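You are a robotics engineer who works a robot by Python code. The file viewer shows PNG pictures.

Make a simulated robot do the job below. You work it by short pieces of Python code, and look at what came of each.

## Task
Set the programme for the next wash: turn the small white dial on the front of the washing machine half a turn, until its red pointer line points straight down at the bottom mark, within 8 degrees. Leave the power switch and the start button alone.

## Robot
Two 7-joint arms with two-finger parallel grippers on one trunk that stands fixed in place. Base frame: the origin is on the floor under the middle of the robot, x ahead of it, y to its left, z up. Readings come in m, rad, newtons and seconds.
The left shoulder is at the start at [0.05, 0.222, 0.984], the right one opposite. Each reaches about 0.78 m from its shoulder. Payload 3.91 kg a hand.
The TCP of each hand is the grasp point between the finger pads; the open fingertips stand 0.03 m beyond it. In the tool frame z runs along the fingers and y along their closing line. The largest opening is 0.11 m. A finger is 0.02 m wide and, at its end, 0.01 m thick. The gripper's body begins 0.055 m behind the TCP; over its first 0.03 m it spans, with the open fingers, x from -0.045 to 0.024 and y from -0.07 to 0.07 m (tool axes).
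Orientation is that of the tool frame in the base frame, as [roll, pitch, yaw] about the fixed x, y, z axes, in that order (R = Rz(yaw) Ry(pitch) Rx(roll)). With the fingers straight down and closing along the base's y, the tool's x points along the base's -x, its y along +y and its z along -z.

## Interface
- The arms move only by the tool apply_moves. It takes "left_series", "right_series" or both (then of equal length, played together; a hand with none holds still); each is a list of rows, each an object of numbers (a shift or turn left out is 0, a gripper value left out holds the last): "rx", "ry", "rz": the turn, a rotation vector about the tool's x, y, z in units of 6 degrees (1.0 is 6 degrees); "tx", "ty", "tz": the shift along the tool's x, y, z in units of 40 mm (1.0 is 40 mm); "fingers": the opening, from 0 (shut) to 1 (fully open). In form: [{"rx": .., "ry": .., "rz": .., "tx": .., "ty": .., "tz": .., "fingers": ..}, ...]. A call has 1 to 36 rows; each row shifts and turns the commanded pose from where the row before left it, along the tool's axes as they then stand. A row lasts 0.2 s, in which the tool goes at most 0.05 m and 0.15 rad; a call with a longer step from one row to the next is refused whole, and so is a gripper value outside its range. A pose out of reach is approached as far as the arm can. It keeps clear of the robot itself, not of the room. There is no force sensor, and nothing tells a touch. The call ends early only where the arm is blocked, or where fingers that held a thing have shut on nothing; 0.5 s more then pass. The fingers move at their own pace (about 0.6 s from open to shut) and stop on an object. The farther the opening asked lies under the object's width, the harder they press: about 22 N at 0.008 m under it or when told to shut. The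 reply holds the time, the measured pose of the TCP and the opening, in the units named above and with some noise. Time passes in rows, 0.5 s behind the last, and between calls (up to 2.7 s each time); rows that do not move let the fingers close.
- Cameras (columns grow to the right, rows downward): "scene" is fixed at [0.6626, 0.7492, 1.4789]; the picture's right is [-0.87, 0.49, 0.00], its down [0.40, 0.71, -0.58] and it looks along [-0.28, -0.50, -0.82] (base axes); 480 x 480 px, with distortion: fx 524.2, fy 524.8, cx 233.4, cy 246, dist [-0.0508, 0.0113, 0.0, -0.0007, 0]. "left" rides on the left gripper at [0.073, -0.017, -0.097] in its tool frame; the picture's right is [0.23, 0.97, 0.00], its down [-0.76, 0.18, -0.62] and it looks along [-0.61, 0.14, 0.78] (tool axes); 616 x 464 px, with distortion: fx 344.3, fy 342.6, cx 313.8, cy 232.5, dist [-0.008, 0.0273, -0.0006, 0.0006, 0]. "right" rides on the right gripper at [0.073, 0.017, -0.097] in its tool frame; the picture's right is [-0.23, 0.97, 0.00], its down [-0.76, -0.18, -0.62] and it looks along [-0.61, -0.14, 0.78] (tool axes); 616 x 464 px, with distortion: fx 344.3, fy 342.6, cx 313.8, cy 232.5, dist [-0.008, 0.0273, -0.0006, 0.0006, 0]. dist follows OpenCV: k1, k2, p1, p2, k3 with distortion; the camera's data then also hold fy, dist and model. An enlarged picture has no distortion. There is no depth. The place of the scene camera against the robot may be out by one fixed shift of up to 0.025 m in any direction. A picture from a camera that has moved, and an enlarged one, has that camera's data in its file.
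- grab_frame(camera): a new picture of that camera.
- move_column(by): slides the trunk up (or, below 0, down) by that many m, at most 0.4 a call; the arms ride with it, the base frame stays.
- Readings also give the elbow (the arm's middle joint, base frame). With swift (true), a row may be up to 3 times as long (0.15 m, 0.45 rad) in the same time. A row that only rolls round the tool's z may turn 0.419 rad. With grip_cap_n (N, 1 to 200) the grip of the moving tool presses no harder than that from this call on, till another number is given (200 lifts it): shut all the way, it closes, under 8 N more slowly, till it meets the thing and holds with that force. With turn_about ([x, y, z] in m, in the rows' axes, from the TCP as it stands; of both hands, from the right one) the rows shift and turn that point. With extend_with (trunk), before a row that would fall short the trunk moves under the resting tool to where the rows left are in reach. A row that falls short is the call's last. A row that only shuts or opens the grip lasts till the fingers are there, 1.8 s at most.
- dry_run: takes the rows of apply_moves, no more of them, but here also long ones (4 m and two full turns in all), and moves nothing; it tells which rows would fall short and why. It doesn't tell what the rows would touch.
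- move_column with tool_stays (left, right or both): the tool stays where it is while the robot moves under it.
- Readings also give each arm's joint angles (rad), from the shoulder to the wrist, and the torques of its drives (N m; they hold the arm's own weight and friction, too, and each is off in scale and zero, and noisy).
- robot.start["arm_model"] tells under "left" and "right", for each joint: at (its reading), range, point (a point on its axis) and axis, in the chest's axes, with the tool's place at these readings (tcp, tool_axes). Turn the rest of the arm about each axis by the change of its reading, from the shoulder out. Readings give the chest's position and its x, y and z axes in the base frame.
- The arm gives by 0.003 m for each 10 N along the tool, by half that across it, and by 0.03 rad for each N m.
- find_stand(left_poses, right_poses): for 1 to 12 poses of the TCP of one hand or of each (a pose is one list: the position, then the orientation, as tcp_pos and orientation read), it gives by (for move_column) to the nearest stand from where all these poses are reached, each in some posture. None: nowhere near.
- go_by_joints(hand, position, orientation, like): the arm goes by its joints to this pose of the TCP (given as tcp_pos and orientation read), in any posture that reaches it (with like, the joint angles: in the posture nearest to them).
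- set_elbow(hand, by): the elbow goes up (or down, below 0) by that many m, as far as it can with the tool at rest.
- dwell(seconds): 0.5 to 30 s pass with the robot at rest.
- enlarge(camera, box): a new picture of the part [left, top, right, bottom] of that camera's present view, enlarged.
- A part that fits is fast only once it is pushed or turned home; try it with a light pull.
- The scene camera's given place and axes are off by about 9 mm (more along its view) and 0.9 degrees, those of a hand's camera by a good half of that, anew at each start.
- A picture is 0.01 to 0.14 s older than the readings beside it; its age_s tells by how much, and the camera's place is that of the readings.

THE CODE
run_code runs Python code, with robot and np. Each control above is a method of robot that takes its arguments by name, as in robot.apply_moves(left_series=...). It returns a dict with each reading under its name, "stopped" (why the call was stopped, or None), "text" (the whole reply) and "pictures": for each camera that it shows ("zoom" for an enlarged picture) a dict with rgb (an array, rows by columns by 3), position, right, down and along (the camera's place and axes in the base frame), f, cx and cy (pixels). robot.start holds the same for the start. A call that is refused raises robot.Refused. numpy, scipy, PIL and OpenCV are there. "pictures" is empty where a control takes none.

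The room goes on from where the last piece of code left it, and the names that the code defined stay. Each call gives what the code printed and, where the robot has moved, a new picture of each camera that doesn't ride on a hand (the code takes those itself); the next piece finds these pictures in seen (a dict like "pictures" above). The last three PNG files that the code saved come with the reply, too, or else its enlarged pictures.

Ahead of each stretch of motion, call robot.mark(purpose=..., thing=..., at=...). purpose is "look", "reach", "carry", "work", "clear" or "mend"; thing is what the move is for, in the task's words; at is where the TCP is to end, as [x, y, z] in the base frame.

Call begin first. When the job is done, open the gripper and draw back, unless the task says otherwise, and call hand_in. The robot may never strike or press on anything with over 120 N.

Request:
begin()

```text
The code runs in /workdir/runs/start0.
clock: 0.0
left_tcp_pos: [0.211, 0.2679, 0.9893]
left_orientation: [-3.139, 0.005, -3.138]
left_gripper_width: 0.11
left_joint angles: [0.253, 2.007, 0.511, 2.37, -0.709, 1.726, -2.206]
left_joint torques: [2.41, 4.4, 3.56, -2.15, 0.03, 0.04, 0.09]
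left_elbow: [0.033, 0.487, 1.1186]
right_tcp_pos: [0.3411, -0.0002, 0.9154]
right_orientation: [3.14, -0.001, 3.142]
right_gripper_width: 0.1097
right_joint angles: [1.868, 0.283, -1.47, 1.843, -1.244, 1.667, -1.552]
right_joint torques: [10.75, 0.09, 5.75, -2.44, -0.08, -0.02, -0.05]
right_elbow: [0.3267, -0.2868, 1.0717]
trunk travel left (down, up): [-0.226, 0.256]
chest position: [0.0001, -0.0002, 0.9845]
chest axes: [[1.0, 0.0, 0.0], [0.0, 1.0, 0.0], [0.0, 0.0, 1.0]]
at 0 s; pictures: scene
```

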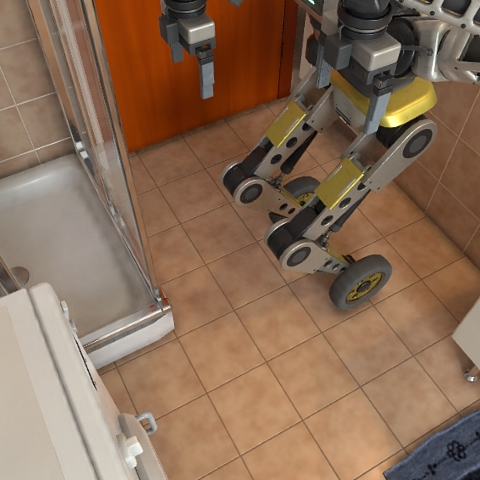

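```python
from PIL import Image
import json
print(robot.start.keys())
print(robot.start['text'])
print(json.dumps(robot.start['arm_model'],default=lambda o:np.array(o).tolist()))
def save(p,name):
    Image.fromarray(np.array(p['rgb']).astype(np.uint8)).save(name)
def info(p):
    return {k:v for k,v in p.items() if k!='rgb'}
L0=robot.grab_frame(camera='left')['pictures']['left']; save(L0,'l0.png'); print(info(L0))
R0=robot.grab_frame(camera='right')['pictures']['right']; save(R0,'r0.png'); print(info(R0))
Z0=robot.enlarge(camera='scene',box=[0,270,210,480])['pictures']['zoom']; save(Z0,'z0.png'); print(info(Z0))
print(info(robot.start['pictures']['scene']))
```

```text
dict_keys(['stopped', 'text', 'clock', 'left_tcp_pos', 'left_orientation', 'left_gripper_width', 'left_joint angles', 'left_joint torques', 'left_elbow', 'right_tcp_pos', 'right_orientation', 'right_gripper_width', 'right_joint angles', 'right_joint torques', 'right_elbow', 'trunk travel left (down, up)', 'chest position', 'chest axes', 'pictures', 'arm_model'])
clock: 0.0
left_tcp_pos: [0.211, 0.2679, 0.9893]
left_orientation: [-3.139, 0.005, -3.138]
left_gripper_width: 0.11
left_joint angles: [0.253, 2.007, 0.511, 2.37, -0.709, 1.726, -2.206]
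left_joint torques: [2.41, 4.4, 3.56, -2.15, 0.03, 0.04, 0.09]
left_elbow: [0.033, 0.487, 1.1186]
right_tcp_pos: [0.3411, -0.0002, 0.9154]
right_orientation: [3.14, -0.001, 3.142]
right_gripper_width: 0.1097
right_joint angles: [1.868, 0.283, -1.47, 1.843, -1.244, 1.667, -1.552]
right_joint torques: [10.75, 0.09, 5.75, -2.44, -0.08, -0.02, -0.05]
right_elbow: [0.3267, -0.2868, 1.0717]
trunk travel left (down, up): [-0.226, 0.256]
chest position: [0.0001, -0.0002, 0.9845]
chest axes: [[1.0, 0.0, 0.0], [0.0, 1.0, 0.0], [0.0, 0.0, 1.0]]
{"left": {"at": [0.2536, 2.00783, 0.51086, 2.37086, -0.70878, 1.72683, -2.20557], "range": [[-1.15192, 2.96706], [-0.40143, 2.56563], [-2.56563, 2.56563], [0.03491, 2.51327], [-2.86234, 2.86234], [-2.00713, 2.00713], [-3.00197, 3.00197]], "point": [[0.05, 0.1578, 0.0], [0.05, 0.2222, 0.0], [0.0405, 0.3031, 0.0366], [0.0331, 0.4877, 0.1349], [0.0962, 0.4242, 0.1644], [0.2112, 0.2687, 0.1952], [0.2113, 0.2686, 0.1402]], "axis": [[0.0, -1.0, 0.0], [0.968, 0.0, 0.2508], [0.1062, -0.906, -0.4097], [0.6715, 0.3692, -0.6425], [-0.5871, 0.7941, -0.1573], [0.8041, 0.5945, 0.0004], [-0.0015, 0.0012, 1.0]], "slides": [false, false, false, false, false, false, false], "tcp": [0.2115, 0.2684, 0.0052], "tool_axes": [[-1.0, -0.0018, -0.0015], [-0.0018, 1.0, -0.0012], [0.0015, -0.0012, -1.0]]}, "right": {"at": [1.86733, 0.28362, -1.46939, 1.84342, -1.24512, 1.66679, -1.5516], "range": [[-1.15192, 2.96706], [-0.40143, 2.56563], [-2.56563, 2.56563], [0.03491, 2.51327], [-2.86234, 2.86234], [-2.00713, 2.00713], [-3.00197, 3.00197]], "point": [[0.05, -0.1578, 0.0], [0.05, -0.2222, 0.0], [0.132, -0.2472, 0.0251], [0.328, -0.2864, 0.0871], [0.3452, -0.1949, 0.1023], [0.3414, 0.0, 0.1211], [0.3414, 0.0, 0.0661]], "axis": [[0.0, -1.0, 0.0], [0.2923, 0.0, -0.9563],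 [0.9181, -0.2798, 0.2806], [-0.3178, -0.0971, 0.9432], [-0.0193, 0.9952, 0.096], [-0.9998, -0.0194, 0.0003], [-0.0003, 0.0001, -1.0]], "slides": [false, false, false, false, false, false, false], "tcp": [0.3413, 0.0, -0.0689], "tool_axes": [[-1.0, -0.0001, 0.0003], [-0.0001, 1.0, 0.0001], [-0.0003, 0.0001, -1.0]]}}
{'position': array([0.1384, 0.2512, 1.0852]), 'right': array([-0.2289,  0.9734, -0.0014]), 'down': array([0.7607, 0.1799, 0.6238]), 'along': array([ 0.6075,  0.1416, -0.7815]), 'f': 344.3, 'cx': 313.8, 'cy': 232.5, 'fy': 342.6, 'dist': array([-0.008 ,  0.0273, -0.0006,  0.0006,  0.    ]), 'model': 'radial', 'age_s': 0.025}
{'position': array([0.2688, 0.0168, 1.0117]), 'right': array([0.2285, 0.9736, 0.0016]), 'down': array([ 0.7616, -0.1798,  0.6226]), 'along': array([ 0.6064, -0.141 , -0.7826]), 'f': 344.3, 'cx': 313.8, 'cy': 232.5, 'fy': 342.6, 'dist': array([-0.008 ,  0.0273, -0.0006,  0.0006,  0.    ]), 'model': 'radial', 'age_s': 0.044}
{'position': array([0.6626, 0.7492, 1.4789]), 'right': array([-0.872 ,  0.4895,  0.    ]), 'down': array([ 0.3996,  0.7118, -0.5777]), 'along': array([-0.2828, -0.5037, -0.8163]), 'f': 1174.5, 'cx': 532.3, 'cy': -53.6, 'age_s': 0.039}
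{'position': array([0.6626, 0.7492, 1.4789]), 'right': array([-0.872 ,  0.4895,  0.    ]), 'down': array([ 0.3996,  0.7118, -0.5777]), 'along': array([-0.2828, -0.5037, -0.8163]), 'f': 524.2, 'cx': 233.4, 'cy': 246.0, 'fy': 524.8, 'dist': array([-0.0508,  0.0113,  0.    , -0.0007,  0.    ]), 'model': 'radial', 'age_s': 0.039}
at 0 s; pictures: l0.png, r0.png, z0.png
```

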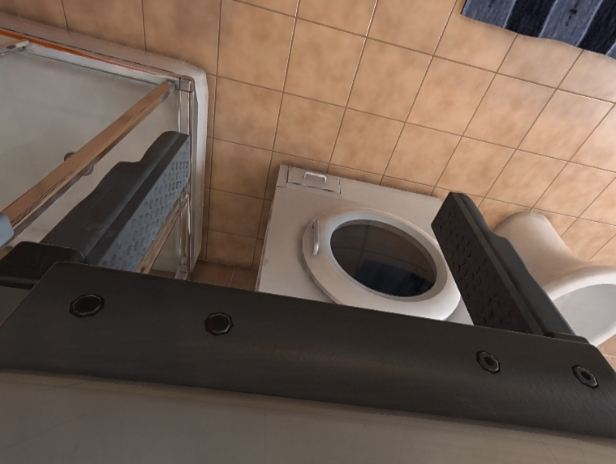

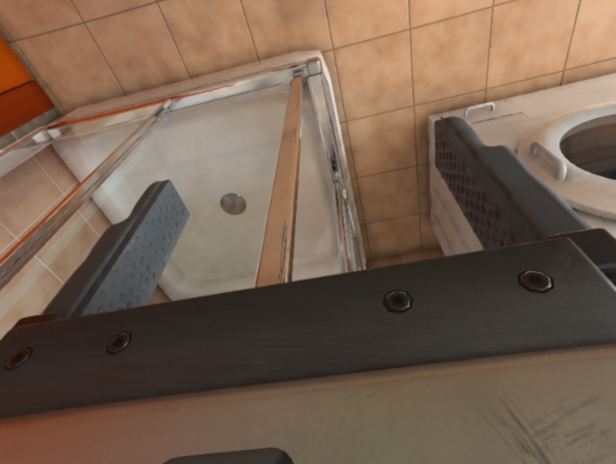

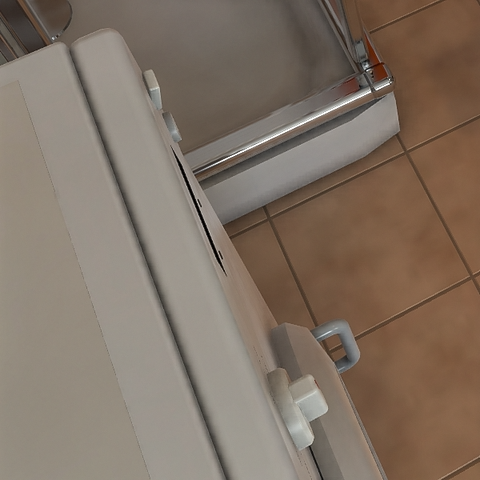

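```python
Z1=robot.enlarge(camera='scene',box=[90,400,170,480])['pictures']['zoom']; save(Z1,'z1.png'); print(info(Z1))
Z2=robot.enlarge(camera='scene',box=[20,275,110,365])['pictures']['zoom']; save(Z2,'z2.png'); print(info(Z2))
Z3=robot.enlarge(camera='left',box=[240,140,490,330])['pictures']['zoom']; save(Z3,'z3.png'); print(info(Z3))
```

```text
{'position': array([0.6626, 0.7492, 1.4789]), 'right': array([-0.872 ,  0.4895,  0.    ]), 'down': array([ 0.3996,  0.7118, -0.5777]), 'along': array([-0.2828, -0.5037, -0.8163]), 'f': 3059.4, 'cx': 849.4, 'cy': -902.0, 'age_s': 0.039}
{'position': array([0.6626, 0.7492, 1.4789]), 'right': array([-0.872 ,  0.4895,  0.    ]), 'down': array([ 0.3996,  0.7118, -0.5777]), 'along': array([-0.2828, -0.5037, -0.8163]), 'f': 2739.3, 'cx': 1126.1, 'cy': -149.6, 'age_s': 0.039}
{'position': array([0.1384, 0.2512, 1.0852]), 'right': array([-0.2289,  0.9734, -0.0014]), 'down': array([0.7607, 0.1799, 0.6238]), 'along': array([ 0.6075,  0.1416, -0.7815]), 'f': 832.2, 'cx': 184.5, 'cy': 224.6, 'age_s': 0.025}
at 0 s; pictures: z1.png, z2.png, z3.png
```

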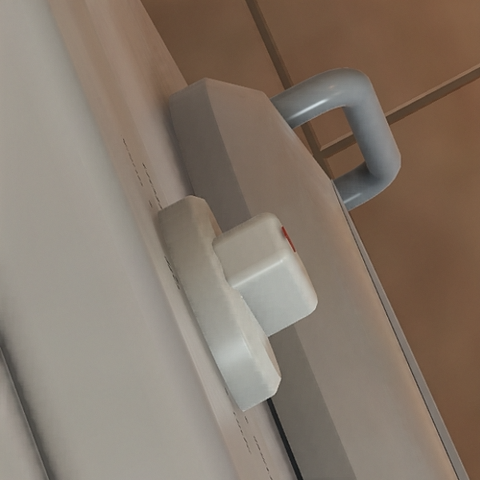

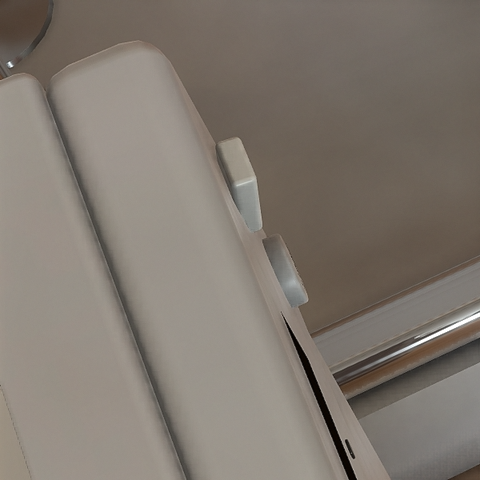

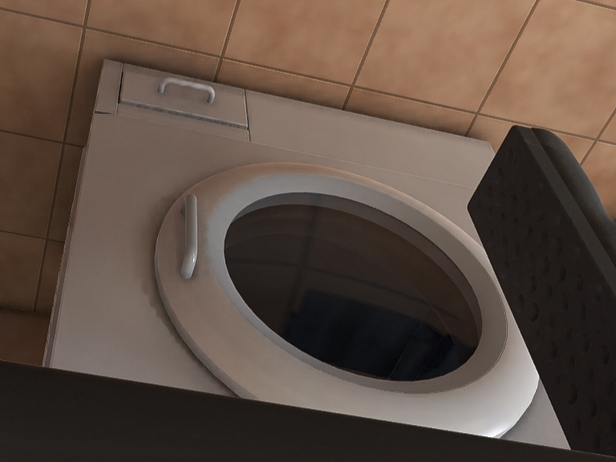

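```python
import cv2
from scipy.spatial.transform import Rotation as Rot
np.set_printoptions(precision=4,suppress=True)
def ray(p,u,v):
    fx=p['f']; fy=p.get('fy',fx)
    if 'dist' in p:
        K=np.array([[fx,0,p['cx']],[0,fy,p['cy']],[0,0,1.]])
        x,y=cv2.undistortPoints(np.array([[[u,v]]],float),K,np.array(p['dist'],float))[0,0]
    else:
        x=(u-p['cx'])/fx; y=(v-p['cy'])/fy
    d=np.array(p['along'])+x*np.array(p['right'])+y*np.array(p['down'])
    return np.array(p['position']),d/np.linalg.norm(d)
def proj(p,X):
    d=np.array(X)-p['position']; c=np.array([d@p['right'],d@p['down'],d@p['along']])
    fx=p['f']; fy=p.get('fy',fx)
    K=np.array([[fx,0,p['cx']],[0,fy,p['cy']],[0,0,1.]])
    return cv2.projectPoints(c.reshape(1,3),np.zeros(3),np.zeros(3),K,np.array(p.get('dist',np.zeros(5)),float))[0][0,0]
def hit(p,u,v,n,c):
    o,d=ray(p,u,v); n=np.array(n,float); return o+d*(c-n@o)/(n@d)
def tri(rs):
    A=np.zeros((3,3));b=np.zeros(3)
    for o,d in rs:
        M=np.eye(3)-np.outer(d,d);A+=M;b+=M@o
    X=np.linalg.solve(A,b)
    return X,[np.linalg.norm(np.cross(X-o,d)) for o,d in rs]
a=hit(Z3,104,59,[0,0,1],0); b=hit(Z3,490,141,[0,0,1],0); print(a,b)
print('door handle',tri([ray(Z3,188,272),ray(Z1,360,80)]))
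print('filter handle',tri([ray(Z3,165,80),ray(Z1,355,82)]),tri([ray(Z3,211,90),ray(Z1,388,170)]))
for x in [.62,.64,.66,.68,.70,.72]:
    print(x,hit(Z1,288,238,[1,0,0],x),hit(Z2,150,45,[1,0,0],x))
for z in [.75,.8,.85,.9]:
    print(z,hit(Z1,288,238,[0,0,1],z),hit(Z2,150,45,[0,0,1],z),hit(Z0,68,45,[0,0,1],z),hit(Z0,222,478,[0,0,1],z))
print('shower corner', tri([ray(L0,187,82),ray(R0,312,68),ray(Z0,380,85)]))
```

```text
[0.7116 0.2652 0.    ] [0.7128 0.869  0.    ]
door handle (array([0.6539, 0.3864, 0.4827]), [np.float64(0.012324083253031675), np.float64(0.012324083253031748)])
filter handle (array([0.631 , 0.3202, 0.2067]), [np.float64(0.024087736702431216), np.float64(0.024087736702431212)]) (array([0.6287, 0.3698, 0.2227]), [np.float64(0.03124062992765006), np.float64(0.031240629927649966)])
0.62 [0.62   1.2848 3.1618] [0.62   1.224  2.1275]
0.64 [0.64   1.0333 2.3717] [0.64   1.0011 1.823 ]
0.66 [0.66   0.7819 1.5816] [0.66   0.7782 1.5185]
0.68 [0.68   0.5304 0.7915] [0.68   0.5553 1.214 ]
0.7 [0.7    0.279  0.0014] [0.7    0.3324 0.9095]
0.72 [ 0.72    0.0275 -0.7887] [0.72   0.1095 0.6049]
0.75 [0.6811 0.5172 0.75  ] [0.7105 0.2157 0.75  ] [0.7431 0.2119 0.75  ] [0.7495 0.539  0.75  ]
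0.8 [0.6798 0.5331 0.8   ] [0.7072 0.2523 0.8   ] [0.7375 0.2488 0.8   ] [0.7435 0.5534 0.8   ]
0.85 [0.6785 0.5491 0.85  ] [0.7039 0.2889 0.85  ] [0.732  0.2856 0.85  ] [0.7376 0.5678 0.85  ]
0.9 [0.6773 0.565  0.9   ] [0.7006 0.3255 0.9   ] [0.7265 0.3225 0.9   ] [0.7316 0.5822 0.9   ]
shower corner (array([ 0.475 , -0.0295,  0.0725]), [np.float64(0.007197105946208278), np.float64(0.006062670345876784), np.float64(0.012019834494496716)])
at 0 s; pictures: none, as the robot has not moved
```

```python
from scipy.optimize import least_squares
AM=robot.start['arm_model']['left']
def fk(q,chest=np.array([0,0,0.9845])):
    R=np.eye(3);t=np.zeros(3);pts=[]
    for i in range(7):
        a=np.array(AM['axis'][i]);a=a/np.linalg.norm(a);p=np.array(AM['point'][i])
        pts.append(R@p+t+chest)
        Ri=Rot.from_rotvec(a*(q[i]-AM['at'][i])).as_matrix()
        t=t+R@(p-Ri@p);R=R@Ri
    return R@np.array(AM['tcp'])+t+chest, R@np.array(AM['tool_axes']).T, np.array(pts)
q0=np.array(robot.start['left_joint angles'])
print(fk(q0))
def Rm(o): return Rot.from_euler('xyz',o).as_matrix()
def rows_from(p,R,poses,fingers=None):
    rows=[]
    for i,(p2,R2) in enumerate(poses):
        t=R.T@(p2-p)/0.04; r=Rot.from_matrix(R.T@R2).as_rotvec()/np.radians(6)
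        row=dict(tx=t[0],ty=t[1],tz=t[2],rx=r[0],ry=r[1],rz=r[2])
        if fingers is not None: row['fingers']=fingers[i] if hasattr(fingers,'__len__') else fingers
        rows.append({k:float(v) for k,v in row.items()}); p,R=p2,R2
    return rows
def interp(p,R,p2,R2,n,smooth=True):
    rv=Rot.from_matrix(R.T@R2).as_rotvec(); out=[]
    for i in range(1,n+1):
        s=i/n
        if smooth: s=0.5*s+0.5*(3*s*s-2*s**3)
        out.append((p+(p2-p)*s,R@Rot.from_rotvec(rv*s).as_matrix()))
    return out
p0=np.array(robot.start['left_tcp_pos']);Rs=Rm(robot.start['left_orientation'])
Rdown=np.array([[0,0,-1],[0,1,0],[1,0,0]],float).T  # camera below
print(Rdown,np.linalg.det(Rdown))
pre=np.array([0.58,0.53,0.79]); g=np.array([0.66,0.53,0.79])
for sgn in (1,-1):
    poses=interp(p0,Rs,pre,Rdown,16)+interp(pre,Rdown,g,Rdown,3)
    rows=rows_from(p0,Rs,poses)+[dict(rz=sgn*2.5)]*12
    r=robot.dry_run(left_series=rows); print(sgn,r['text'])
```

```text
(array([0.2118, 0.2683, 0.9898]), array([[-1.    , -0.0017,  0.002 ],
       [-0.0017,  1.    , -0.0031],
       [-0.002 , -0.0031, -1.    ]]), array([[0.05  , 0.1578, 0.9845],
       [0.05  , 0.2222, 0.9845],
       [0.0405, 0.3031, 1.021 ],
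       [0.0332, 0.4878, 1.1192],
       [0.0964, 0.4244, 1.1488],
       [0.2114, 0.2689, 1.1798],
       [0.2115, 0.2687, 1.1248]]))
[[ 0.  0.  1.]
 [ 0.  1.  0.]
 [-1.  0.  0.]] 1.0
1 left hand would fall short: row 22, 23, 24, 25, 26, 27, 28, 29, 30, 31 (row 22: joint 5, 7 at its end (1 is at the shoulder); short by 0.0 m and 0.07 rad; another posture of the arm reaches the last pose; with extend_with the robot looks for a place from which the rows are in reach)
-1 every row is in reach
at 0 s; pictures: scene
```

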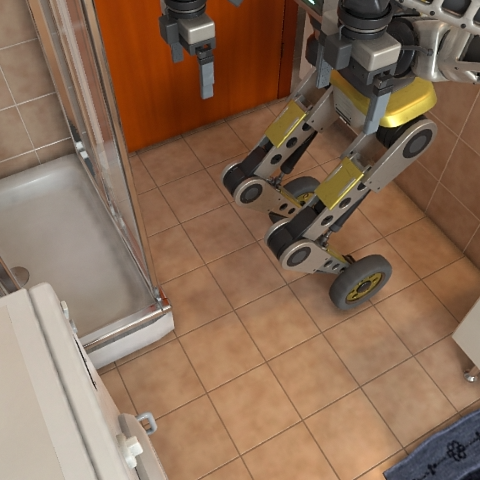

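```python
Rup=Rdown@Rot.from_euler('z',-np.pi).as_matrix()
camt=np.array([0.073,-0.017,-0.097])
cr=Rs.T@L0['right'];cd=Rs.T@L0['down'];ca=Rs.T@L0['along']
def cam(p,R): return dict(position=p+R@camt,right=R@cr,down=R@cd,along=R@ca,f=344.3,fy=342.6,cx=313.8,cy=232.5)
dial=np.array([0.685,0.53,0.78])
pre=np.array([0.57,0.53,0.785]); g=np.array([0.67,0.53,0.785])
rv=Rot.from_matrix(Rs.T@Rup).as_rotvec()
if rv[2]>0: rv=rv/np.linalg.norm(rv)*(np.linalg.norm(rv)-2*np.pi)
print(rv)
N=24
poses=[(p0+(pre-p0)*i/N,Rs@Rot.from_rotvec(rv*i/N).as_matrix()) for i in range(1,N+1)]
for i,(p,R) in enumerate(poses): print(i+1,p,R[:,2],cam(p,R)['position'],proj(cam(p,R),dial))
rows=rows_from(p0,Rs,poses+interp(pre,Rup,g,Rup,2))+[dict(rz=3.75)]*8
print(robot.dry_run(left_series=rows)['text'])
eul=lambda R: Rot.from_matrix(R).as_euler('xyz').tolist()
import warnings; warnings.simplefilter('ignore')
for gx in (0.66,0.68,0.70):
  for gy,gz in((0.53,0.785),(0.55,0.80),(0.53,0.75)):
    print(gx,gy,gz,robot.find_stand(left_poses=[[gx,gy,gz]+eul(Rup@Rot.from_euler('z',a).as_matrix()) for a in (0,1.57,3.14)])['text'])
```

```text
[ 2.2128  0.0011 -2.2239]
1 [0.226  0.2788 0.9808] [ 0.0095 -0.0945 -0.9955] [0.154  0.2641 1.0789] [378.0502 404.0471]
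2 [0.2409 0.2897 0.9723] [ 0.0225 -0.1848 -0.9825] [0.1702 0.2776 1.0717] [357.1826 418.3521]
3 [0.2559 0.3007 0.9638] [ 0.0436 -0.2719 -0.9613] [0.1861 0.2913 1.0641] [334.2536 429.5729]
4 [0.2708 0.3116 0.9552] [ 0.0726 -0.3544 -0.9323] [0.2018 0.3052 1.0564] [309.7037 437.3242]
5 [0.2858 0.3225 0.9467] [ 0.1089 -0.4309 -0.8958] [0.2172 0.3192 1.0483] [284.0583 441.2743]
6 [0.3007 0.3334 0.9382] [ 0.1519 -0.4999 -0.8526] [0.2323 0.3332 1.0399] [257.9226 441.1669]
7 [0.3157 0.3443 0.9297] [ 0.2009 -0.5605 -0.8034] [0.2472 0.3472 1.0313] [231.9703 436.8436]
8 [0.3307 0.3553 0.9212] [ 0.255  -0.6115 -0.749 ] [0.2617 0.3612 1.0224] [206.9259 428.264 ]
9 [0.3456 0.3662 0.9127] [ 0.3134 -0.652  -0.6904] [0.276  0.3751 1.0132] [183.5396 415.5227]
10 [0.3606 0.3771 0.9042] [ 0.375  -0.6814 -0.6285] [0.29   0.3888 1.0037] [162.5578 398.8607]
11 [0.3755 0.388  0.8957] [ 0.4387 -0.6992 -0.5644] [0.3037 0.4023 0.994 ] [144.6894 378.6672]
12 [0.3905 0.399  0.8871] [ 0.5036 -0.7051 -0.4993] [0.3173 0.4156 0.984 ] [130.5716 355.4738]
13 [0.4055 0.4099 0.8786] [ 0.5684 -0.6989 -0.4341] [0.3306 0.4286 0.9739] [120.7379 329.9378]
14 [0.4204 0.4208 0.8701] [ 0.6321 -0.6808 -0.3701] [0.3437 0.4413 0.9635] [115.5922 302.8174]
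15 [0.4354 0.4317 0.8616] [ 0.6936 -0.651  -0.3082] [0.3567 0.4536 0.953 ] [115.3911 274.9409]
16 [0.4503 0.4426 0.8531] [ 0.7519 -0.6102 -0.2497] [0.3696 0.4656 0.9424] [120.2364 247.1721]
17 [0.4653 0.4536 0.8446] [ 0.8059 -0.5589 -0.1954] [0.3824 0.4771 0.9318] [130.0775 220.3765]
18 [0.4802 0.4645 0.8361] [ 0.8547 -0.4981 -0.1463] [0.3952 0.4883 0.9211] [144.7248 195.3914]
19 [0.4952 0.4754 0.8276] [ 0.8975 -0.4288 -0.1033] [0.4079 0.499  0.9103] [163.87   173.0025]
20 [0.5102 0.4863 0.8191] [ 0.9335 -0.3522 -0.067 ] [0.4207 0.5094 0.8997] [187.1122 153.9302]
21 [0.5251 0.4972 0.8105] [ 0.9622 -0.2695 -0.0381] [0.4336 0.5193 0.8891] [213.9867 138.826 ]
22 [0.5401 0.5082 0.802 ] [ 0.9831 -0.1823 -0.0171] [0.4466 0.5289 0.8786] [243.9946 128.2808]
23 [0.555  0.5191 0.7935] [ 0.9958 -0.0919 -0.0043] [0.4597 0.5381 0.8682] [276.6308 122.845 ]
24 [0.57  0.53  0.785] [1. 0. 0.] [0.473 0.547 0.858] [311.4103 123.0636]
left hand would fall short: row 30, 31, 32, 33, 34 (row 30: joint 7 at its end (1 is at the shoulder); short by 0.001 m and 0.14 rad; another posture of the arm reaches the last pose; with extend_with the robot looks for a place from which the rows are in reach)
0.66 0.53 0.785 by: -0.2
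0.66 0.55 0.8 by: -0.2
0.66 0.53 0.75 by: -0.2
0.68 0.53 0.785 by: -0.2
0.68 0.55 0.8 by: -0.2
0.68 0.53 0.75 by: -0.2
0.7 0.53 0.785 by: -0.2
0.7 0.55 0.8 by: None
0.7 0.53 0.75 by: -0.2
at 0 s; pictures: scene
```

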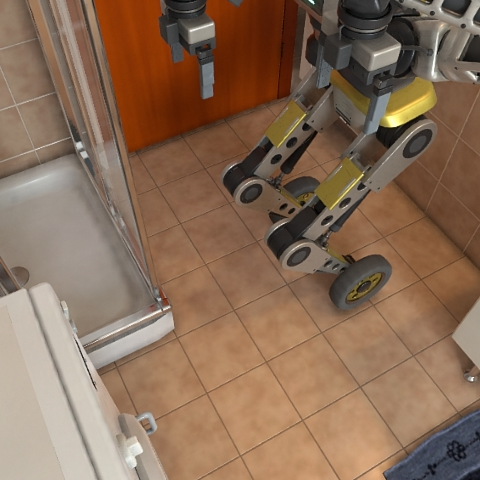

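```python
lo,hi=np.array(AM['range']).T
def ik(p,R,q,chest,w=0.02):
    def f(x):
        P,Q,_=fk(x,chest)
        return np.r_[(P-p)*10,Rot.from_matrix(R.T@Q).as_rotvec()*3,w*(x-q)]
    s=least_squares(f,np.clip(q,lo+1e-4,hi-1e-4),bounds=(lo,hi))
    return s.x,np.linalg.norm(s.fun[:6])
def pathPR(pa,pb,N,roll,pitchfun=lambda s:s,rollfun=lambda s:s):
    out=[]
    rv=Rot.from_matrix(Rs.T@Rdown).as_rotvec()
    for i in range(1,N+1):
        s=i/N
        out.append((pa+(pb-pa)*s,Rs@Rot.from_rotvec(rv*pitchfun(s)).as_matrix()@Rot.from_euler('z',roll*rollfun(s)).as_matrix()))
    return out
for dz in (0,-0.18):
    ch=np.array([0,0,0.9845+dz]); pa=p0+[0,0,dz]
    for name,ps in (('slerp',[(pa+(pre-pa)*i/24,Rs@Rot.from_rotvec(rv*i/24).as_matrix()) for i in range(1,25)]),('PR',pathPR(pa,pre,24,-np.pi)),('P',pathPR(pa,pre,24,0))):
        q=q0.copy(); print(dz,name)
        ps=ps+interp(pre,ps[-1][1],g,ps[-1][1],4)
        for i,(p,R) in enumerate(ps):
            q,e=ik(p,R,q,ch)
            if i%4==3: print(i+1,q,round(e,4),fk(q,ch)[2][3],fk(q,ch)[2][5])
```

```text
0 slerp
4 [ 0.2751  1.4179  0.4272  2.2103 -1.0057  1.9043 -1.9142] 0.0001 [0.0776 0.5176 0.9537] [0.257  0.379  1.1324]
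8 [ 0.1117  1.0823  0.5989  2.0022 -1.2173  1.8699 -1.8295] 0.0 [0.0809 0.4903 0.8574] [0.2822 0.4715 1.0635]
12 [ 0.0673  0.8814  0.6434  1.7996 -1.3355  1.6607 -1.7576] 0.0 [0.0781 0.4595 0.8059] [0.2948 0.5329 0.982 ]
16 [ 0.104   0.7053  0.6413  1.6252 -1.4305  1.3879 -1.6348] 0.0 [0.0887 0.4242 0.7685] [0.3074 0.5585 0.9005]
20 [ 0.1979  0.5416  0.6233  1.4698 -1.5516  1.0676 -1.4583] 0.0 [0.1149 0.3856 0.7436] [0.3328 0.5532 0.8317]
24 [ 0.3561  0.4053  0.599   1.2818 -1.738   0.7089 -1.2096] 0.0 [0.1593 0.3499 0.7381] [0.38   0.5299 0.785 ]
28 [ 0.7915  0.4275  0.5353  0.6836 -1.6632  0.662  -1.5961] 0.0002 [0.2518 0.3549 0.8094] [0.48   0.5299 0.785 ]
0 PR
4 [ 0.4367  1.6818  0.2535  2.4102 -1.1741  1.7632 -1.7313] 0.0002 [0.0515 0.5174 1.0271] [0.2209 0.312  1.1386]
8 [ 0.8425  1.9411 -0.5227  2.401  -1.4576  1.19   -1.4362] 0.0001 [-0.0119  0.5033  1.0629] [0.2351 0.3555 1.0854]
12 [ 0.8573  1.9325 -0.8522  2.308  -1.8341  0.7615 -0.8937] 0.0001 [-0.0103  0.5059  1.0541] [0.2558 0.3991 1.0211]
16 [ 0.9867  1.7902 -1.2053  2.1059 -2.3527  0.4212 -0.1366] 0.0002 [0.0151 0.5167 1.0161] [0.2856 0.4427 0.9478]
20 [ 2.3078  1.6995 -2.5656  1.801  -2.8623  0.155   0.6644] 0.1751 [0.041  0.5187 0.9536] [0.32   0.4928 0.8841]
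24 [ 1.6405  1.2119 -2.441   1.2817 -1.3518 -0.7555  0.0729] 0.0002 [0.1674 0.4963 0.9773] [0.38  0.53  0.785]
28 [ 1.4354  0.8239 -2.4177  0.6831 -1.3689 -0.7043  0.4562] 0.0002 [0.2579 0.4316 0.9409] [0.48  0.53  0.785]
0 P
4 [ 0.3282  1.6501  0.3756  2.4102 -1.183   1.7948 -2.2415] 0.0001 [0.0577 0.5183 1.0197] [0.2209 0.312  1.1386]
8 [ 0.1497  1.2045  0.5266  2.4009 -1.7161  1.9013 -2.4946] 0.0001 [0.0816 0.5037 0.891 ] [0.2351 0.3555 1.0854]
12 [-0.0326  0.9515  0.5935  2.308  -2.0852  1.6175 -2.8268] 0.0 [0.0612 0.471  0.8204] [0.2558 0.3991 1.0211]
16 [-0.1814  0.8951  0.5401  2.1059 -2.2073  1.0772 -3.002 ] 0.0001 [0.0347 0.4608 0.8062] [0.2856 0.4427 0.9478]
20 [-0.2108  1.0559  0.2693  1.7799 -2.1948  0.3887 -3.002 ] 0.0001 [0.0392 0.4838 0.8417] [0.3266 0.4864 0.868 ]
24 [ 0.2828  1.1334 -0.4511  1.2814 -2.2823 -0.2554 -2.8127] 0.0003 [0.1047 0.4881 0.8608] [0.38  0.53  0.785]
28 [ 0.931   0.8752 -1.0241  0.6825 -2.6126 -0.386  -2.4134] 0.0002 [0.2197 0.4397 0.8711] [0.48  0.53  0.785]
-0.18 slerp
4 [ 0.3496  1.5796  0.3555  2.1466 -0.8969  1.8361 -1.9612] 0.0001 [0.0644 0.5197 0.8199] [0.257  0.379  0.9824]
8 [ 0.2645  1.2741  0.5026  1.9236 -1.0599  1.8321 -1.7657] 0.0 [0.0873 0.5096 0.734 ] [0.2822 0.4715 0.9435]
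12 [ 0.2161  1.1154  0.5728  1.755  -1.1696  1.635  -1.6023] 0.0 [0.0924 0.4943 0.6898] [0.2948 0.5329 0.892 ]
16 [ 0.2166  0.9903  0.5741  1.6587 -1.2909  1.3384 -1.3771] 0.0 [0.0995 0.477  0.6576] [0.3074 0.5585 0.8405]
20 [ 0.2689  0.8967  0.4923  1.6073 -1.4985  0.9755 -1.0296] 0.0 [0.1144 0.4606 0.6372] [0.3328 0.5532 0.8017]
24 [ 0.4475  0.7909  0.3404  1.5223 -1.9959  0.7057 -0.4276] 0.0001 [0.1555 0.4385 0.6283] [0.38  0.53  0.785]
28 [ 0.8896  0.672   0.0983  1.0319 -1.9626  0.628  -0.7154] 0.0001 [0.2425 0.409  0.6741] [0.48   0.5299 0.785 ]
-0.18 PR
4 [ 0.4159  1.8368  0.3037  2.3354 -1.0601  1.6986 -1.7951] 0.0001 [0.0336 0.5078 0.8891] [0.2209 0.312  0.9886]
8 [ 0.4713  1.4288  0.3154  2.2875 -1.5073  1.8581 -1.3919] 0.0001 [0.0833 0.5177 0.7811] [0.2351 0.3555 0.9654]
12 [ 0.3426  1.1624  0.4572  2.208  -1.8818  1.7681 -1.1424] 0.0 [0.1039 0.4988 0.7068] [0.2558 0.3991 0.9311]
16 [ 0.3383  0.9343  0.4839  2.0712 -2.1372  1.5289 -0.9018] 0.0 [0.1229 0.4671 0.6506] [0.2856 0.4427 0.8878]
20 [ 0.44    0.698   0.5045  1.8528 -2.2613  1.2527 -0.71  ] 0.0 [0.1603 0.4209 0.6113] [0.3266 0.4863 0.838 ]
24 [ 0.6195  0.5115  0.575   1.5224 -2.1846  0.9851 -0.6394] 0.0 [0.2113 0.3774 0.6073] [0.38   0.5299 0.785 ]
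28 [ 0.9455  0.4909  0.4069  1.0319 -2.19    0.7973 -0.8583] 0.0001 [0.2705 0.3695 0.6679] [0.48   0.5299 0.785 ]
-0.18 P
4 [ 0.3248  1.7802  0.4204  2.3353 -1.0796  1.7531 -2.2885] 0.0 [0.045  0.5116 0.8765] [0.2209 0.312  0.9886]
8 [ 0.3396  1.47    0.4242  2.2874 -1.4892  1.8127 -2.4426] 0.0001 [0.0745 0.5191 0.7901] [0.2351 0.3555 0.9654]
12 [ 0.2435  1.2317  0.5072  2.2078 -1.8404  1.6911 -2.69  ] 0.0 [0.0886 0.5061 0.7215] [0.2558 0.3991 0.9311]
16 [ 0.1994  1.0736  0.5023  2.0709 -2.0551  1.3883 -2.9144] 0.0 [0.0936 0.4884 0.6771] [0.2856 0.4427 0.8878]
20 [ 0.0826  1.1504  0.3993  1.8525 -2.0531  0.8226 -3.002 ] 0.0002 [0.0778 0.4971 0.692 ] [0.3266 0.4863 0.838 ]
24 [ 0.4559  1.3945 -0.354   1.5228 -1.875   0.0998 -3.002 ] 0.0018 [0.0928 0.514  0.7597] [0.3799 0.5299 0.7849]
28 [ 1.6865  1.118  -1.8426  1.0314 -2.154  -0.155  -2.4342] 0.0003 [0.1972 0.4814 0.8161] [0.48  0.53  0.785]
at 0 s; pictures: none, as the robot has not moved
```

```python
S0=robot.start['pictures']['scene']
print('castor',hit(S0,470,381,[0,0,1],0),'cab corner',hit(S0,452,337,[0,0,1],0.06))
print('tray',hit(S0,174,330,[0,0,1],0),'wall',hit(S0,440,228,[0,0,1],0))
Z4=robot.enlarge(camera='scene',box=[300,220,480,400])['pictures']['zoom']; save(Z4,'z4.png')
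Z5=robot.enlarge(camera='scene',box=[0,0,260,260])['pictures']['zoom']; save(Z5,'z5.png')
for X in ([0.05,0.58,0.9],[0.05,0.58,0.7],[0.0,0.58,0.7],[0.1,0.58,0.65]): print(X,proj(S0,X))
```

```text
castor [-0.2211  0.6056  0.    ] cab corner [-0.235   0.4824  0.06  ]
tray [0.4677 0.025  0.    ] wall [-0.5321  0.1294  0.    ]
[0.05, 0.58, 0.9] [550.8805 224.3008]
[0.05, 0.58, 0.7] [494.354  295.0657]
[0.0, 0.58, 0.7] [514.5996 282.8476]
[0.1, 0.58, 0.65] [462.835  321.2867]
at 0 s; pictures: z4.png, z5.png
```

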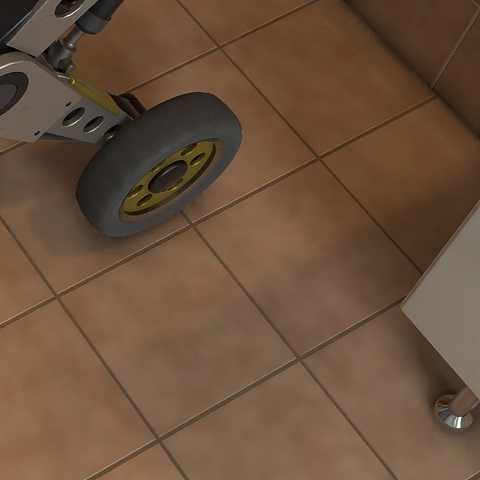

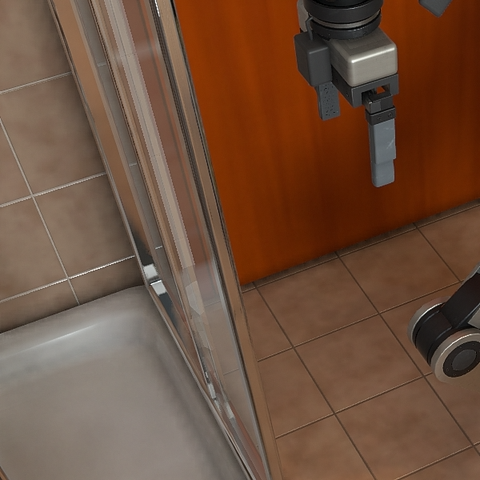

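```python
R1=Rot.from_euler('y',np.radians(38)).as_matrix()@Rdown
p1=np.array([0.42,0.44,0.965])
print(R1,proj(cam(p1,R1),dial))
rows=rows_from(p0,Rs,interp(p0,Rs,p1,R1,9))
d=robot.dry_run(left_series=rows); print(d['text'])
if 'every row' in d['text']:
    robot.mark(purpose='reach',thing='small white dial',at=p1.tolist())
    r=robot.apply_moves(left_series=rows); print(r['text'])
    L1=robot.grab_frame(camera='left')['pictures']['left']; save(L1,'l1.png'); print(info(L1))
    u,v=proj(L1,dial); print(u,v)
    Z6=robot.enlarge(camera='left',box=[int(u-60),max(0,int(v-45)),int(u+60),max(0,int(v-45))+90])['pictures']['zoom']; save(Z6,'z6.png'); print(info(Z6))
```

```text
[[-0.6157  0.      0.788 ]
 [ 0.      1.      0.    ]
 [-0.788   0.     -0.6157]] [385.3831  84.2909]
every row is in reach
clock: 2.2
left_tcp_pos: [0.4191, 0.4412, 0.964]
left_orientation: [3.14, 0.903, -3.139]
left_gripper_width: 0.11
left_joint angles: [0.145, 1.121, 0.585, 2.101, -1.963, 1.548, -2.89]
left_joint torques: [5.36, 6.64, 5.5, 1.43, -0.27, -1.05, 0.06]
left_elbow: [0.0842, 0.4947, 0.8673]
right_tcp_pos: [0.3412, -0.0002, 0.9155]
right_orientation: [3.14, -0.001, 3.142]
right_gripper_width: 0.1097
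right_joint angles: [1.868, 0.284, -1.47, 1.843, -1.246, 1.667, -1.552]
right_joint torques: [10.66, 0.04, 5.87, -1.99, -0.08, -0.02, -0.05]
right_elbow: [0.3267, -0.2868, 1.0717]
left joints allow a turn about the tool's z of: [0.175, -6.109]
trunk travel left (down, up): [-0.226, 0.256]
chest position: [0.0001, -0.0002, 0.9848]
chest axes: [[1.0, 0.0, 0.0], [0.0, 1.0, 0.0], [0.0, 0.0, 1.0]]
{'position': array([0.2983, 0.4243, 0.9672]), 'right': array([-0.1427,  0.9737, -0.178 ]), 'down': array([-0.0168,  0.1774,  0.984 ]), 'along': array([ 0.9896,  0.1434, -0.009 ]), 'f': 344.3, 'cx': 313.8, 'cy': 232.5, 'fy': 342.6, 'dist': array([-0.008 ,  0.0273, -0.0006,  0.0006,  0.    ]), 'model': 'radial', 'age_s': 0.045}
383.72687473957455 84.95005068034345
{'position': array([0.2983, 0.4243, 0.9672]), 'right': array([-0.1427,  0.9737, -0.178 ]), 'down': array([-0.0168,  0.1774,  0.984 ]), 'along': array([ 0.9896,  0.1434, -0.009 ]), 'f': 1761.8, 'cx': -45.6, 'cy': 993.6, 'age_s': 0.045}
at 2 s; pictures: scene, l1.png, z6.png
```

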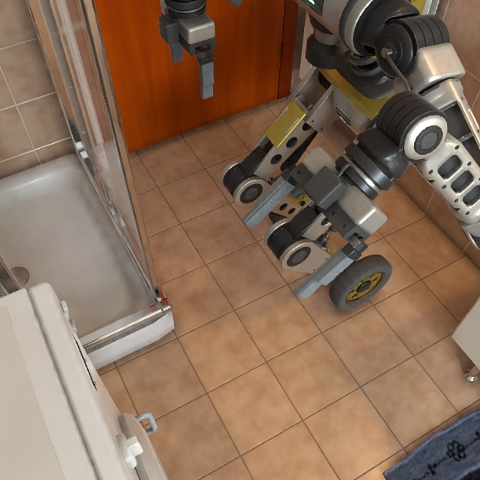

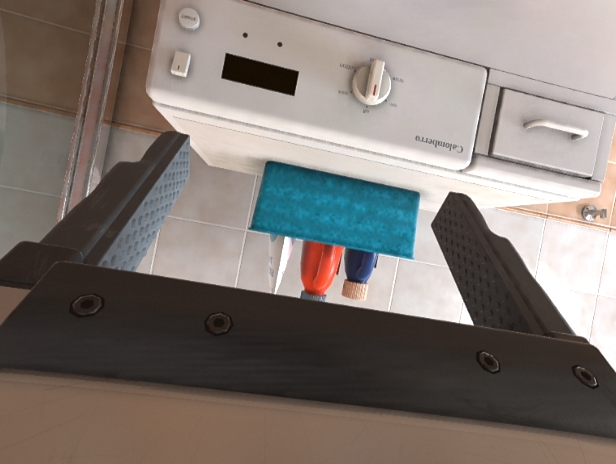

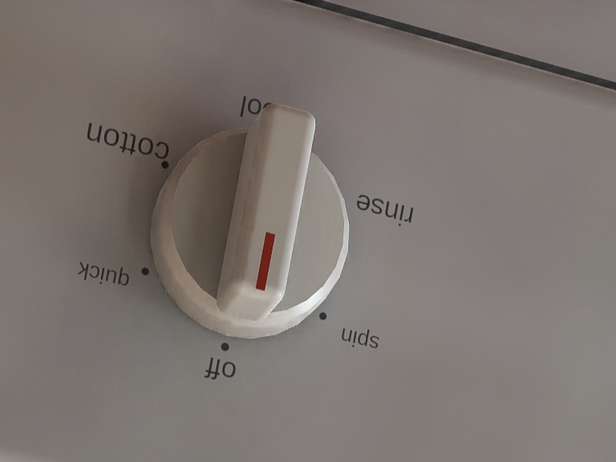

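```python
print('red top',tri([ray(Z6,261,289),ray(Z1,293,250)]))
print('red bottom',tri([ray(Z6,270,234),ray(Z1,283,227)]))
print('bar top front corner -y',tri([ray(Z6,237,303),ray(Z1,294,255)]))
print('bar top front corner +y',tri([ray(Z6,280,310),ray(Z1,317,303)]))
print('start button',tri([ray(L1,189,17),ray(Z2,295,268)]))
print('switch',tri([ray(L1,180,63),ray(Z2,252,200)]))
for X in (0.70,0.71,0.72):
    P={k:hit(Z6,*uv,[1,0,0],X) for k,uv in dict(off=(225,346.5),quick=(145,271.5),cotton=(165,164.5),spin=(323,316)).items()}
    c=(P['cotton']+P['spin'])/2
    print(X,c,{k:(round(np.linalg.norm(v-c),4),round(np.degrees(np.arctan2(-(v-c)[1],(v-c)[2])),1)) for k,v in P.items()})
q1=np.array(r['left_joint angles'])
rng=np.random.default_rng(0)
for dz in (-0.17,):
  ch=np.array([0,0,0.9845+dz])
  for tgt in (np.array([0.66,0.53,0.78]),):
    sols=[]
    for k in range(120):
        q,e=ik(tgt,Rup,rng.uniform(lo,hi),ch,w=0.002)
        if e<1e-3: sols.append(np.r_[q,fk(q,ch)[2][3]])
    sols=np.array(sols); print(sols[np.argsort(sols[:,-1])][::2])
```

```text
red top (array([0.6825, 0.5268, 0.7926]), [np.float64(0.006984719582088768), np.float64(0.006984719582088521)])
red bottom (array([0.6813, 0.5222, 0.7825]), [np.float64(0.002761926418574799), np.float64(0.0027619264185750015)])
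bar top front corner -y (array([0.6837, 0.5254, 0.7951]), [np.float64(0.010252118399276243), np.float64(0.01025211839927643)])
bar top front corner +y (array([0.6838, 0.5362, 0.7941]), [np.float64(0.010864450645275525), np.float64(0.010864450645275537)])
start button (array([0.6971, 0.3069, 0.7521]), [np.float64(0.004539564021750959), np.float64(0.004539564021750916)])
switch (array([0.6978, 0.308 , 0.802 ]), [np.float64(0.007050502723461319), np.float64(0.007050502723461323)])
0.7 [0.7    0.5184 0.7779] {'off': (np.float64(0.0253), np.float64(0.3)), 'quick': (np.float64(0.0254), np.float64(60.1)), 'cotton': (np.float64(0.0253), np.float64(120.3)), 'spin': (np.float64(0.0253), np.float64(-59.7))}
0.71 [0.71   0.5207 0.7731] {'off': (np.float64(0.0259), np.float64(0.3)), 'quick': (np.float64(0.026), np.float64(60.1)), 'cotton': (np.float64(0.0259), np.float64(120.3)), 'spin': (np.float64(0.0259), np.float64(-59.7))}
0.72 [0.72   0.5231 0.7684] {'off': (np.float64(0.0265), np.float64(0.3)), 'quick': (np.float64(0.0266), np.float64(60.1)), 'cotton': (np.float64(0.0266), np.float64(120.3)), 'spin': (np.float64(0.0266), np.float64(-59.7))}
[[ 0.8614  0.522   0.3726  1.0874  1.0172 -0.7656  2.3121  0.2551  0.3769
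   0.663 ]
 [ 0.8885  0.4674  0.4603  1.0879 -2.1904  0.8166 -0.8771  0.2644  0.3642
   0.6634]
 [ 0.904   0.4413  0.5037  1.0875  0.9184 -0.8414  2.2396  0.2691  0.358
   0.6644]
 [ 0.8328  0.596   0.2559  1.0878 -2.038   0.6953 -0.7704  0.2431  0.3934
   0.665 ]
 [ 0.9211  0.414   0.5496  1.0879 -2.2582  0.8667 -0.9284  0.2739  0.3515
   0.6658]
 [ 0.8123  0.6841  0.1166  1.0875  1.2046 -0.6109  2.4325  0.23    0.4121
   0.6713]
 [ 0.9965  0.319   0.723   1.0875  0.7502 -0.9558  2.1073  0.2919  0.3281
   0.6758]
 [ 0.8069  0.7699 -0.0254  1.0878 -1.8364  0.5263 -0.6577  0.2184  0.429
   0.6809]
 [ 0.8111  0.815  -0.1048  1.0878 -1.7808  0.481  -0.6349  0.2128  0.4373
   0.6873]
 [ 1.0774  0.244   0.8836  1.0875  0.6257 -1.0267  2.0044  0.3071  0.3091
   0.6907]
 [ 0.8256  0.8743 -0.2172  1.0878 -1.7022  0.4199 -0.6108  0.206   0.4477
   0.6971]
 [ 1.1301  0.2054  0.9802  1.0879 -2.5912  1.0634 -1.2007  0.3152  0.2992
   0.7017]
 [ 1.1691  0.182   1.0488  1.0875  0.497  -1.0866  1.8951  0.3204  0.2931
   0.7105]
 [ 0.8767  0.9671 -0.4235  1.0874  1.5888 -0.3194  2.5461  0.1967  0.4625
   0.7161]
 [ 0.9317  1.0222 -0.5758  1.0878 -1.4313  0.2546 -0.6128  0.192   0.4704
   0.7298]
 [ 0.9354  1.0252 -0.585   1.0878 -1.4232  0.251  -0.615   0.1918  0.4709
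   0.7306]
 [ 0.9939  1.0636 -0.7171  1.0874  1.8449 -0.2025  2.4796  0.189   0.4759
   0.742 ]
 [ 1.3039  0.1241  1.2748  1.0875  0.3205 -1.1463  1.742   0.3341  0.2781
   0.7429]
 [ 1.3295  0.1169  1.3163  1.0875  0.288  -1.1545  1.7135  0.336   0.2762
   0.7493]
 [ 1.3365  0.1149  1.3276  1.0879 -2.8623  1.1565 -1.4357  0.3365  0.2756
   0.7511]
 [ 1.0636  1.0965 -0.8573  1.0877 -1.1268  0.1573 -0.7556  0.187   0.48
   0.7533]
 [ 1.0727  1.1    -0.8746  1.0878 -1.102   0.1522 -0.7715  0.1868  0.4805
   0.7547]
 [ 1.0866  1.1051 -0.9007  1.0878 -1.0623  0.1449 -0.7979  0.1865  0.4811
   0.7567]
 [ 1.0993  1.1095 -0.9241  1.0877 -1.0242  0.1385 -0.8244  0.1862  0.4816
   0.7585]
 [ 1.1335  1.1201 -0.986   1.0878 -0.9113  0.1228 -0.9071  0.1857  0.4828
   0.7632]
 [ 1.1851  1.1334 -1.0763  1.0877 -0.7061  0.1034 -1.0703  0.1852  0.4843
   0.7698]
 [ 1.1998  1.1366 -1.1014  1.0878 -0.6389  0.0989 -1.126   0.185   0.4847
   0.7716]
 [ 1.2275  1.1421 -1.1482  1.0874  2.641  -0.0922  1.8981  0.1849  0.4853
   0.7749]
 [ 1.2309  1.1428 -1.1539  1.0878 -0.4834  0.091  -1.2581  0.1849  0.4854
   0.7753]
 [ 1.2673  1.1489 -1.2145  1.0874  2.8623 -0.0852  1.7057  0.1847  0.486
   0.7796]
 [ 1.448   0.0979  1.506   1.0875  0.1394 -1.1807  1.5826  0.3422  0.2712
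   0.7797]
 [ 1.2817  1.151  -1.2382  1.0877 -0.1953  0.0833 -1.5097  0.1847  0.4863
   0.7812]
 [ 1.3628  1.16   -1.3697  1.0877  0.2785  0.0848 -1.9282  0.1847  0.4872
   0.7901]
 [ 1.3767  1.161  -1.3919  1.0877  0.3522  0.0866 -1.9928  0.1848  0.4873
   0.7916]
 [ 1.4711  1.1649 -1.5422  1.0877  0.7557  0.1073 -2.335   0.1853  0.4877
   0.8015]
 [ 1.6236  1.1593 -1.785   1.0876  1.1329  0.1586 -2.6129  0.187   0.4871
   0.8174]
 [ 1.6439  1.1573 -1.818   1.0876 -1.9728 -0.1669  0.5067  0.1873  0.4869
   0.8196]
 [ 1.6562  1.1561 -1.8376  1.0876  1.1887  0.1714 -2.6466  0.1875  0.4868
   0.8209]
 [ 1.7492  1.1424 -1.991   1.0876 -1.8184 -0.2114  0.4269  0.1895  0.4853
   0.8313]
 [ 1.7957  1.1327 -2.0702  1.0876 -1.7603 -0.2334  0.4047  0.1907  0.4843
   0.8368]
 [-1.1519  2.0811  0.7051  1.0877 -1.5383 -0.3509  0.3726  0.1994  0.4756
   0.8643]
 [ 1.7747  0.1636  2.0341  1.0879  2.8623  1.1565 -1.9289  0.3365  0.2884
   0.8646]
 [ 1.7747  0.1636  2.0341  1.0879  2.8623  1.1565 -1.9289  0.3365  0.2884
   0.8646]
 [ 1.7755  0.1643  2.0358  1.0876 -0.2807 -1.1563  1.2114  0.3364  0.2886
   0.8648]
 [ 2.0462  1.0223 -2.5656  1.0877 -1.4672 -0.3998  0.3818  0.2039  0.4705
   0.8748]
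 [ 2.0462  1.0223 -2.5656  1.0877 -1.4672 -0.3998  0.3817  0.2039  0.4705
   0.8748]
 [ 1.8541  0.2099  2.173   1.0876 -0.3907 -1.1258  1.1153  0.3293  0.3004
   0.884 ]
 [ 1.9018  0.2446  2.2601  1.0879  2.681   1.101  -2.0869  0.3237  0.3093
   0.895 ]
 [ 1.9137  0.2543  2.2826  1.0879  2.663   1.094  -2.1024  0.3221  0.3118
   0.8977]
 [ 2.0461  0.3987  2.5656  1.0876 -0.7038 -0.9838  0.849   0.2978  0.3478
   0.9231]
 [ 2.0461  0.3987  2.5656  1.0876 -0.7039 -0.9837  0.849   0.2978  0.3478
   0.9231]
 [ 2.0464  0.3987  2.5656  1.0878  2.4377  0.9835 -2.2926  0.2978  0.3478
   0.9232]
 [-0.9934  2.5344 -0.2382  1.0876 -0.9604 -0.81    0.6474  0.2631  0.3959
   0.9301]
 [-1.0032  2.5656 -0.2872  1.0877  2.2171  0.8368 -2.4674  0.2682  0.3891
   0.9308]]
at 2 s; pictures: none, as the robot has not moved
```

```python
pc=p1.copy();Rc=R1.copy()
pre=np.array([0.58,0.521,0.775]); g=np.array([0.67,0.521,0.773])
def path2(N,pf,rf,sf=lambda s:s,pa=None):
    pa=pc if pa is None else pa
    out=[]
    for i in range(1,N+1):
        s=i/N
        out.append((pa+(pre-pa)*sf(s),Rot.from_euler('y',np.radians(38)*(1-pf(s))).as_matrix()@Rdown@Rot.from_euler('z',-np.pi*rf(s)).as_matrix()))
    return out
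lin=lambda s:s
early=lambda s:1-(1-s)**2
late=lambda s:s**2
for name,(pf,rf,sf) in dict(lll=(lin,lin,lin),ell=(early,lin,lin),ele=(early,lin,early),eLe=(early,late,early),lLl=(lin,late,lin)).items():
    ps=path2(24,pf,rf,sf)
    rows=rows_from(pc,Rc,ps+interp(pre,Rup,g,Rup,2))+[dict(rz=3.75)]*8+[dict(rz=1.5)]*2
    print(name,robot.dry_run(left_series=rows)['text'])
    q=q1.copy()
    for i,(p,R) in enumerate(ps+interp(pre,Rup,g,Rup,4)):
        q,e=ik(p,R,q,np.array([0,0,0.9845]))
        if i%4==3: print('  ',i+1,q,round(e,4),fk(q)[2][3])
```

```text
lll every row is in reach
   4 [ 0.1603  0.9157  0.5568  2.071  -2.1303  1.4384 -2.5191] 0.0 [0.0944 0.4646 0.8165]
   8 [ 0.2047  0.6933  0.5611  1.9964 -2.2583  1.331  -2.2067] 0.0 [0.1117 0.4206 0.7705]
   12 [ 0.2739  0.4782  0.611   1.881  -2.322   1.2194 -1.9465] 0.0 [0.1358 0.3693 0.7396]
   16 [ 0.3659  0.3032  0.7037  1.723  -2.307   1.1132 -1.7286] 0.0 [0.1645 0.3234 0.7283]
   20 [ 0.4755  0.1938  0.8258  1.5171 -2.2163  1.0296 -1.5441] 0.0 [0.1945 0.294  0.7336]
   24 [ 0.5961  0.1638  0.9628  1.2476 -2.0699  0.9847 -1.3901] 0.0 [0.2228 0.287  0.7501]
   28 [ 0.8762  0.2956  0.9264  0.6894 -2.0165  0.7982 -1.6885] 0.0002 [0.2729 0.3242 0.8145]
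ell every row is in reach
   4 [ 0.1317  0.831   0.6052  2.1033 -2.1679  1.3747 -2.5726] 0.0 [0.0916 0.4497 0.7961]
   8 [ 0.1788  0.5634  0.6294  2.022  -2.2635  1.2127 -2.326 ] 0.0 [0.1096 0.3911 0.746 ]
   12 [ 0.2639  0.3526  0.6892  1.8808 -2.2518  1.0906 -2.1199] 0.0 [0.1366 0.3369 0.7231]
   16 [ 0.3709  0.2182  0.777   1.6987 -2.182   1.0236 -1.9145] 0.0 [0.1675 0.3003 0.7217]
   20 [ 0.4873  0.157   0.8768  1.487  -2.1134  1.0006 -1.6771] 0.0 [0.1978 0.284  0.7329]
   24 [ 0.6037  0.1586  0.9745  1.2476 -2.0796  0.993  -1.3955] 0.0 [0.2246 0.2856 0.7511]
   28 [ 0.8801  0.2928  0.9383  0.6894 -2.0275  0.8025 -1.6914] 0.0001 [0.2736 0.3236 0.8151]
ele every row is in reach
   4 [ 0.1335  0.8037  0.5434  2.0116 -2.2018  1.2792 -2.6362] 0.0 [0.0935 0.4436 0.7894]
   8 [ 0.2055  0.5401  0.56    1.8331 -2.2597  1.0644 -2.4527] 0.0 [0.1176 0.3844 0.7434]
   12 [ 0.3094  0.364   0.6352  1.6265 -2.1817  0.9342 -2.2967] 0.0 [0.1487 0.3393 0.7285]
   16 [ 0.4175  0.2661  0.7361  1.4355 -2.0711  0.8937 -2.1001] 0.0 [0.1786 0.3134 0.7313]
   20 [ 0.5072  0.2173  0.8355  1.2982 -2.0118  0.9102 -1.799 ] 0.0 [0.2013 0.3009 0.7398]
   24 [ 0.5682  0.1838  0.9193  1.2475 -2.0334  0.9537 -1.3705] 0.0 [0.2161 0.2922 0.7469]
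   28 [ 0.8621  0.3062  0.882   0.6894 -1.9754  0.7821 -1.6783] 0.0002 [0.2702 0.3266 0.8125]
eLe every row is in reach
   4 [ 0.0454  0.9008  0.5343  2.0116 -2.1551  1.1835 -3.002 ] 0.0 [0.0752 0.4618 0.8086]
   8 [ 0.0818  0.7174  0.47    1.833  -2.1903  0.8977 -2.9975] 0.0 [0.0856 0.4247 0.7684]
   12 [ 0.1847  0.5441  0.482   1.6264 -2.0849  0.7489 -2.926 ] 0.0 [0.1133 0.3842 0.7422]
   16 [ 0.3029  0.409   0.5624  1.4354 -1.9383  0.7259 -2.6912] 0.0 [0.1463 0.3504 0.733 ]
   20 [ 0.4077  0.3198  0.6718  1.2981 -1.8718  0.7752 -2.1652] 0.0001 [0.1748 0.3276 0.7349]
   24 [ 0.4879  0.2523  0.7882  1.2475 -1.9207  0.855  -1.3166] 0.0001 [0.1959 0.3102 0.7397]
   28 [ 0.8227  0.3414  0.7488  0.6894 -1.849   0.7322 -1.6525] 0.0002 [0.2622 0.3347 0.8076]
lLl every row is in reach
   4 [ 0.0974  0.9745  0.5643  2.071  -2.0964  1.3772 -2.9181] 0.0 [0.0822 0.4745 0.8286]
   8 [ 0.1092  0.8079  0.5353  1.9963 -2.1991  1.2216 -2.8166] 0.0 [0.0887 0.4444 0.7893]
   12 [ 0.1749  0.6087  0.5437  1.8809 -2.2558  1.0986 -2.617 ] 0.0 [0.1083 0.4009 0.7529]
   16 [ 0.2846  0.4012  0.6212  1.7228 -2.2468  1.0157 -2.3319] 0.0 [0.1413 0.3491 0.7305]
   20 [ 0.4339  0.2333  0.773   1.517  -2.1781  0.9822 -1.9399] 0.0 [0.1834 0.3046 0.7307]
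   24 [ 0.6063  0.1569  0.9786  1.2476 -2.083   0.9958 -1.3974] 0.0 [0.2252 0.2851 0.7514]
   28 [ 0.8814  0.2919  0.9425  0.6894 -2.0314  0.804  -1.6924] 0.0001 [0.2738 0.3234 0.8153]
at 2 s; pictures: scene
```

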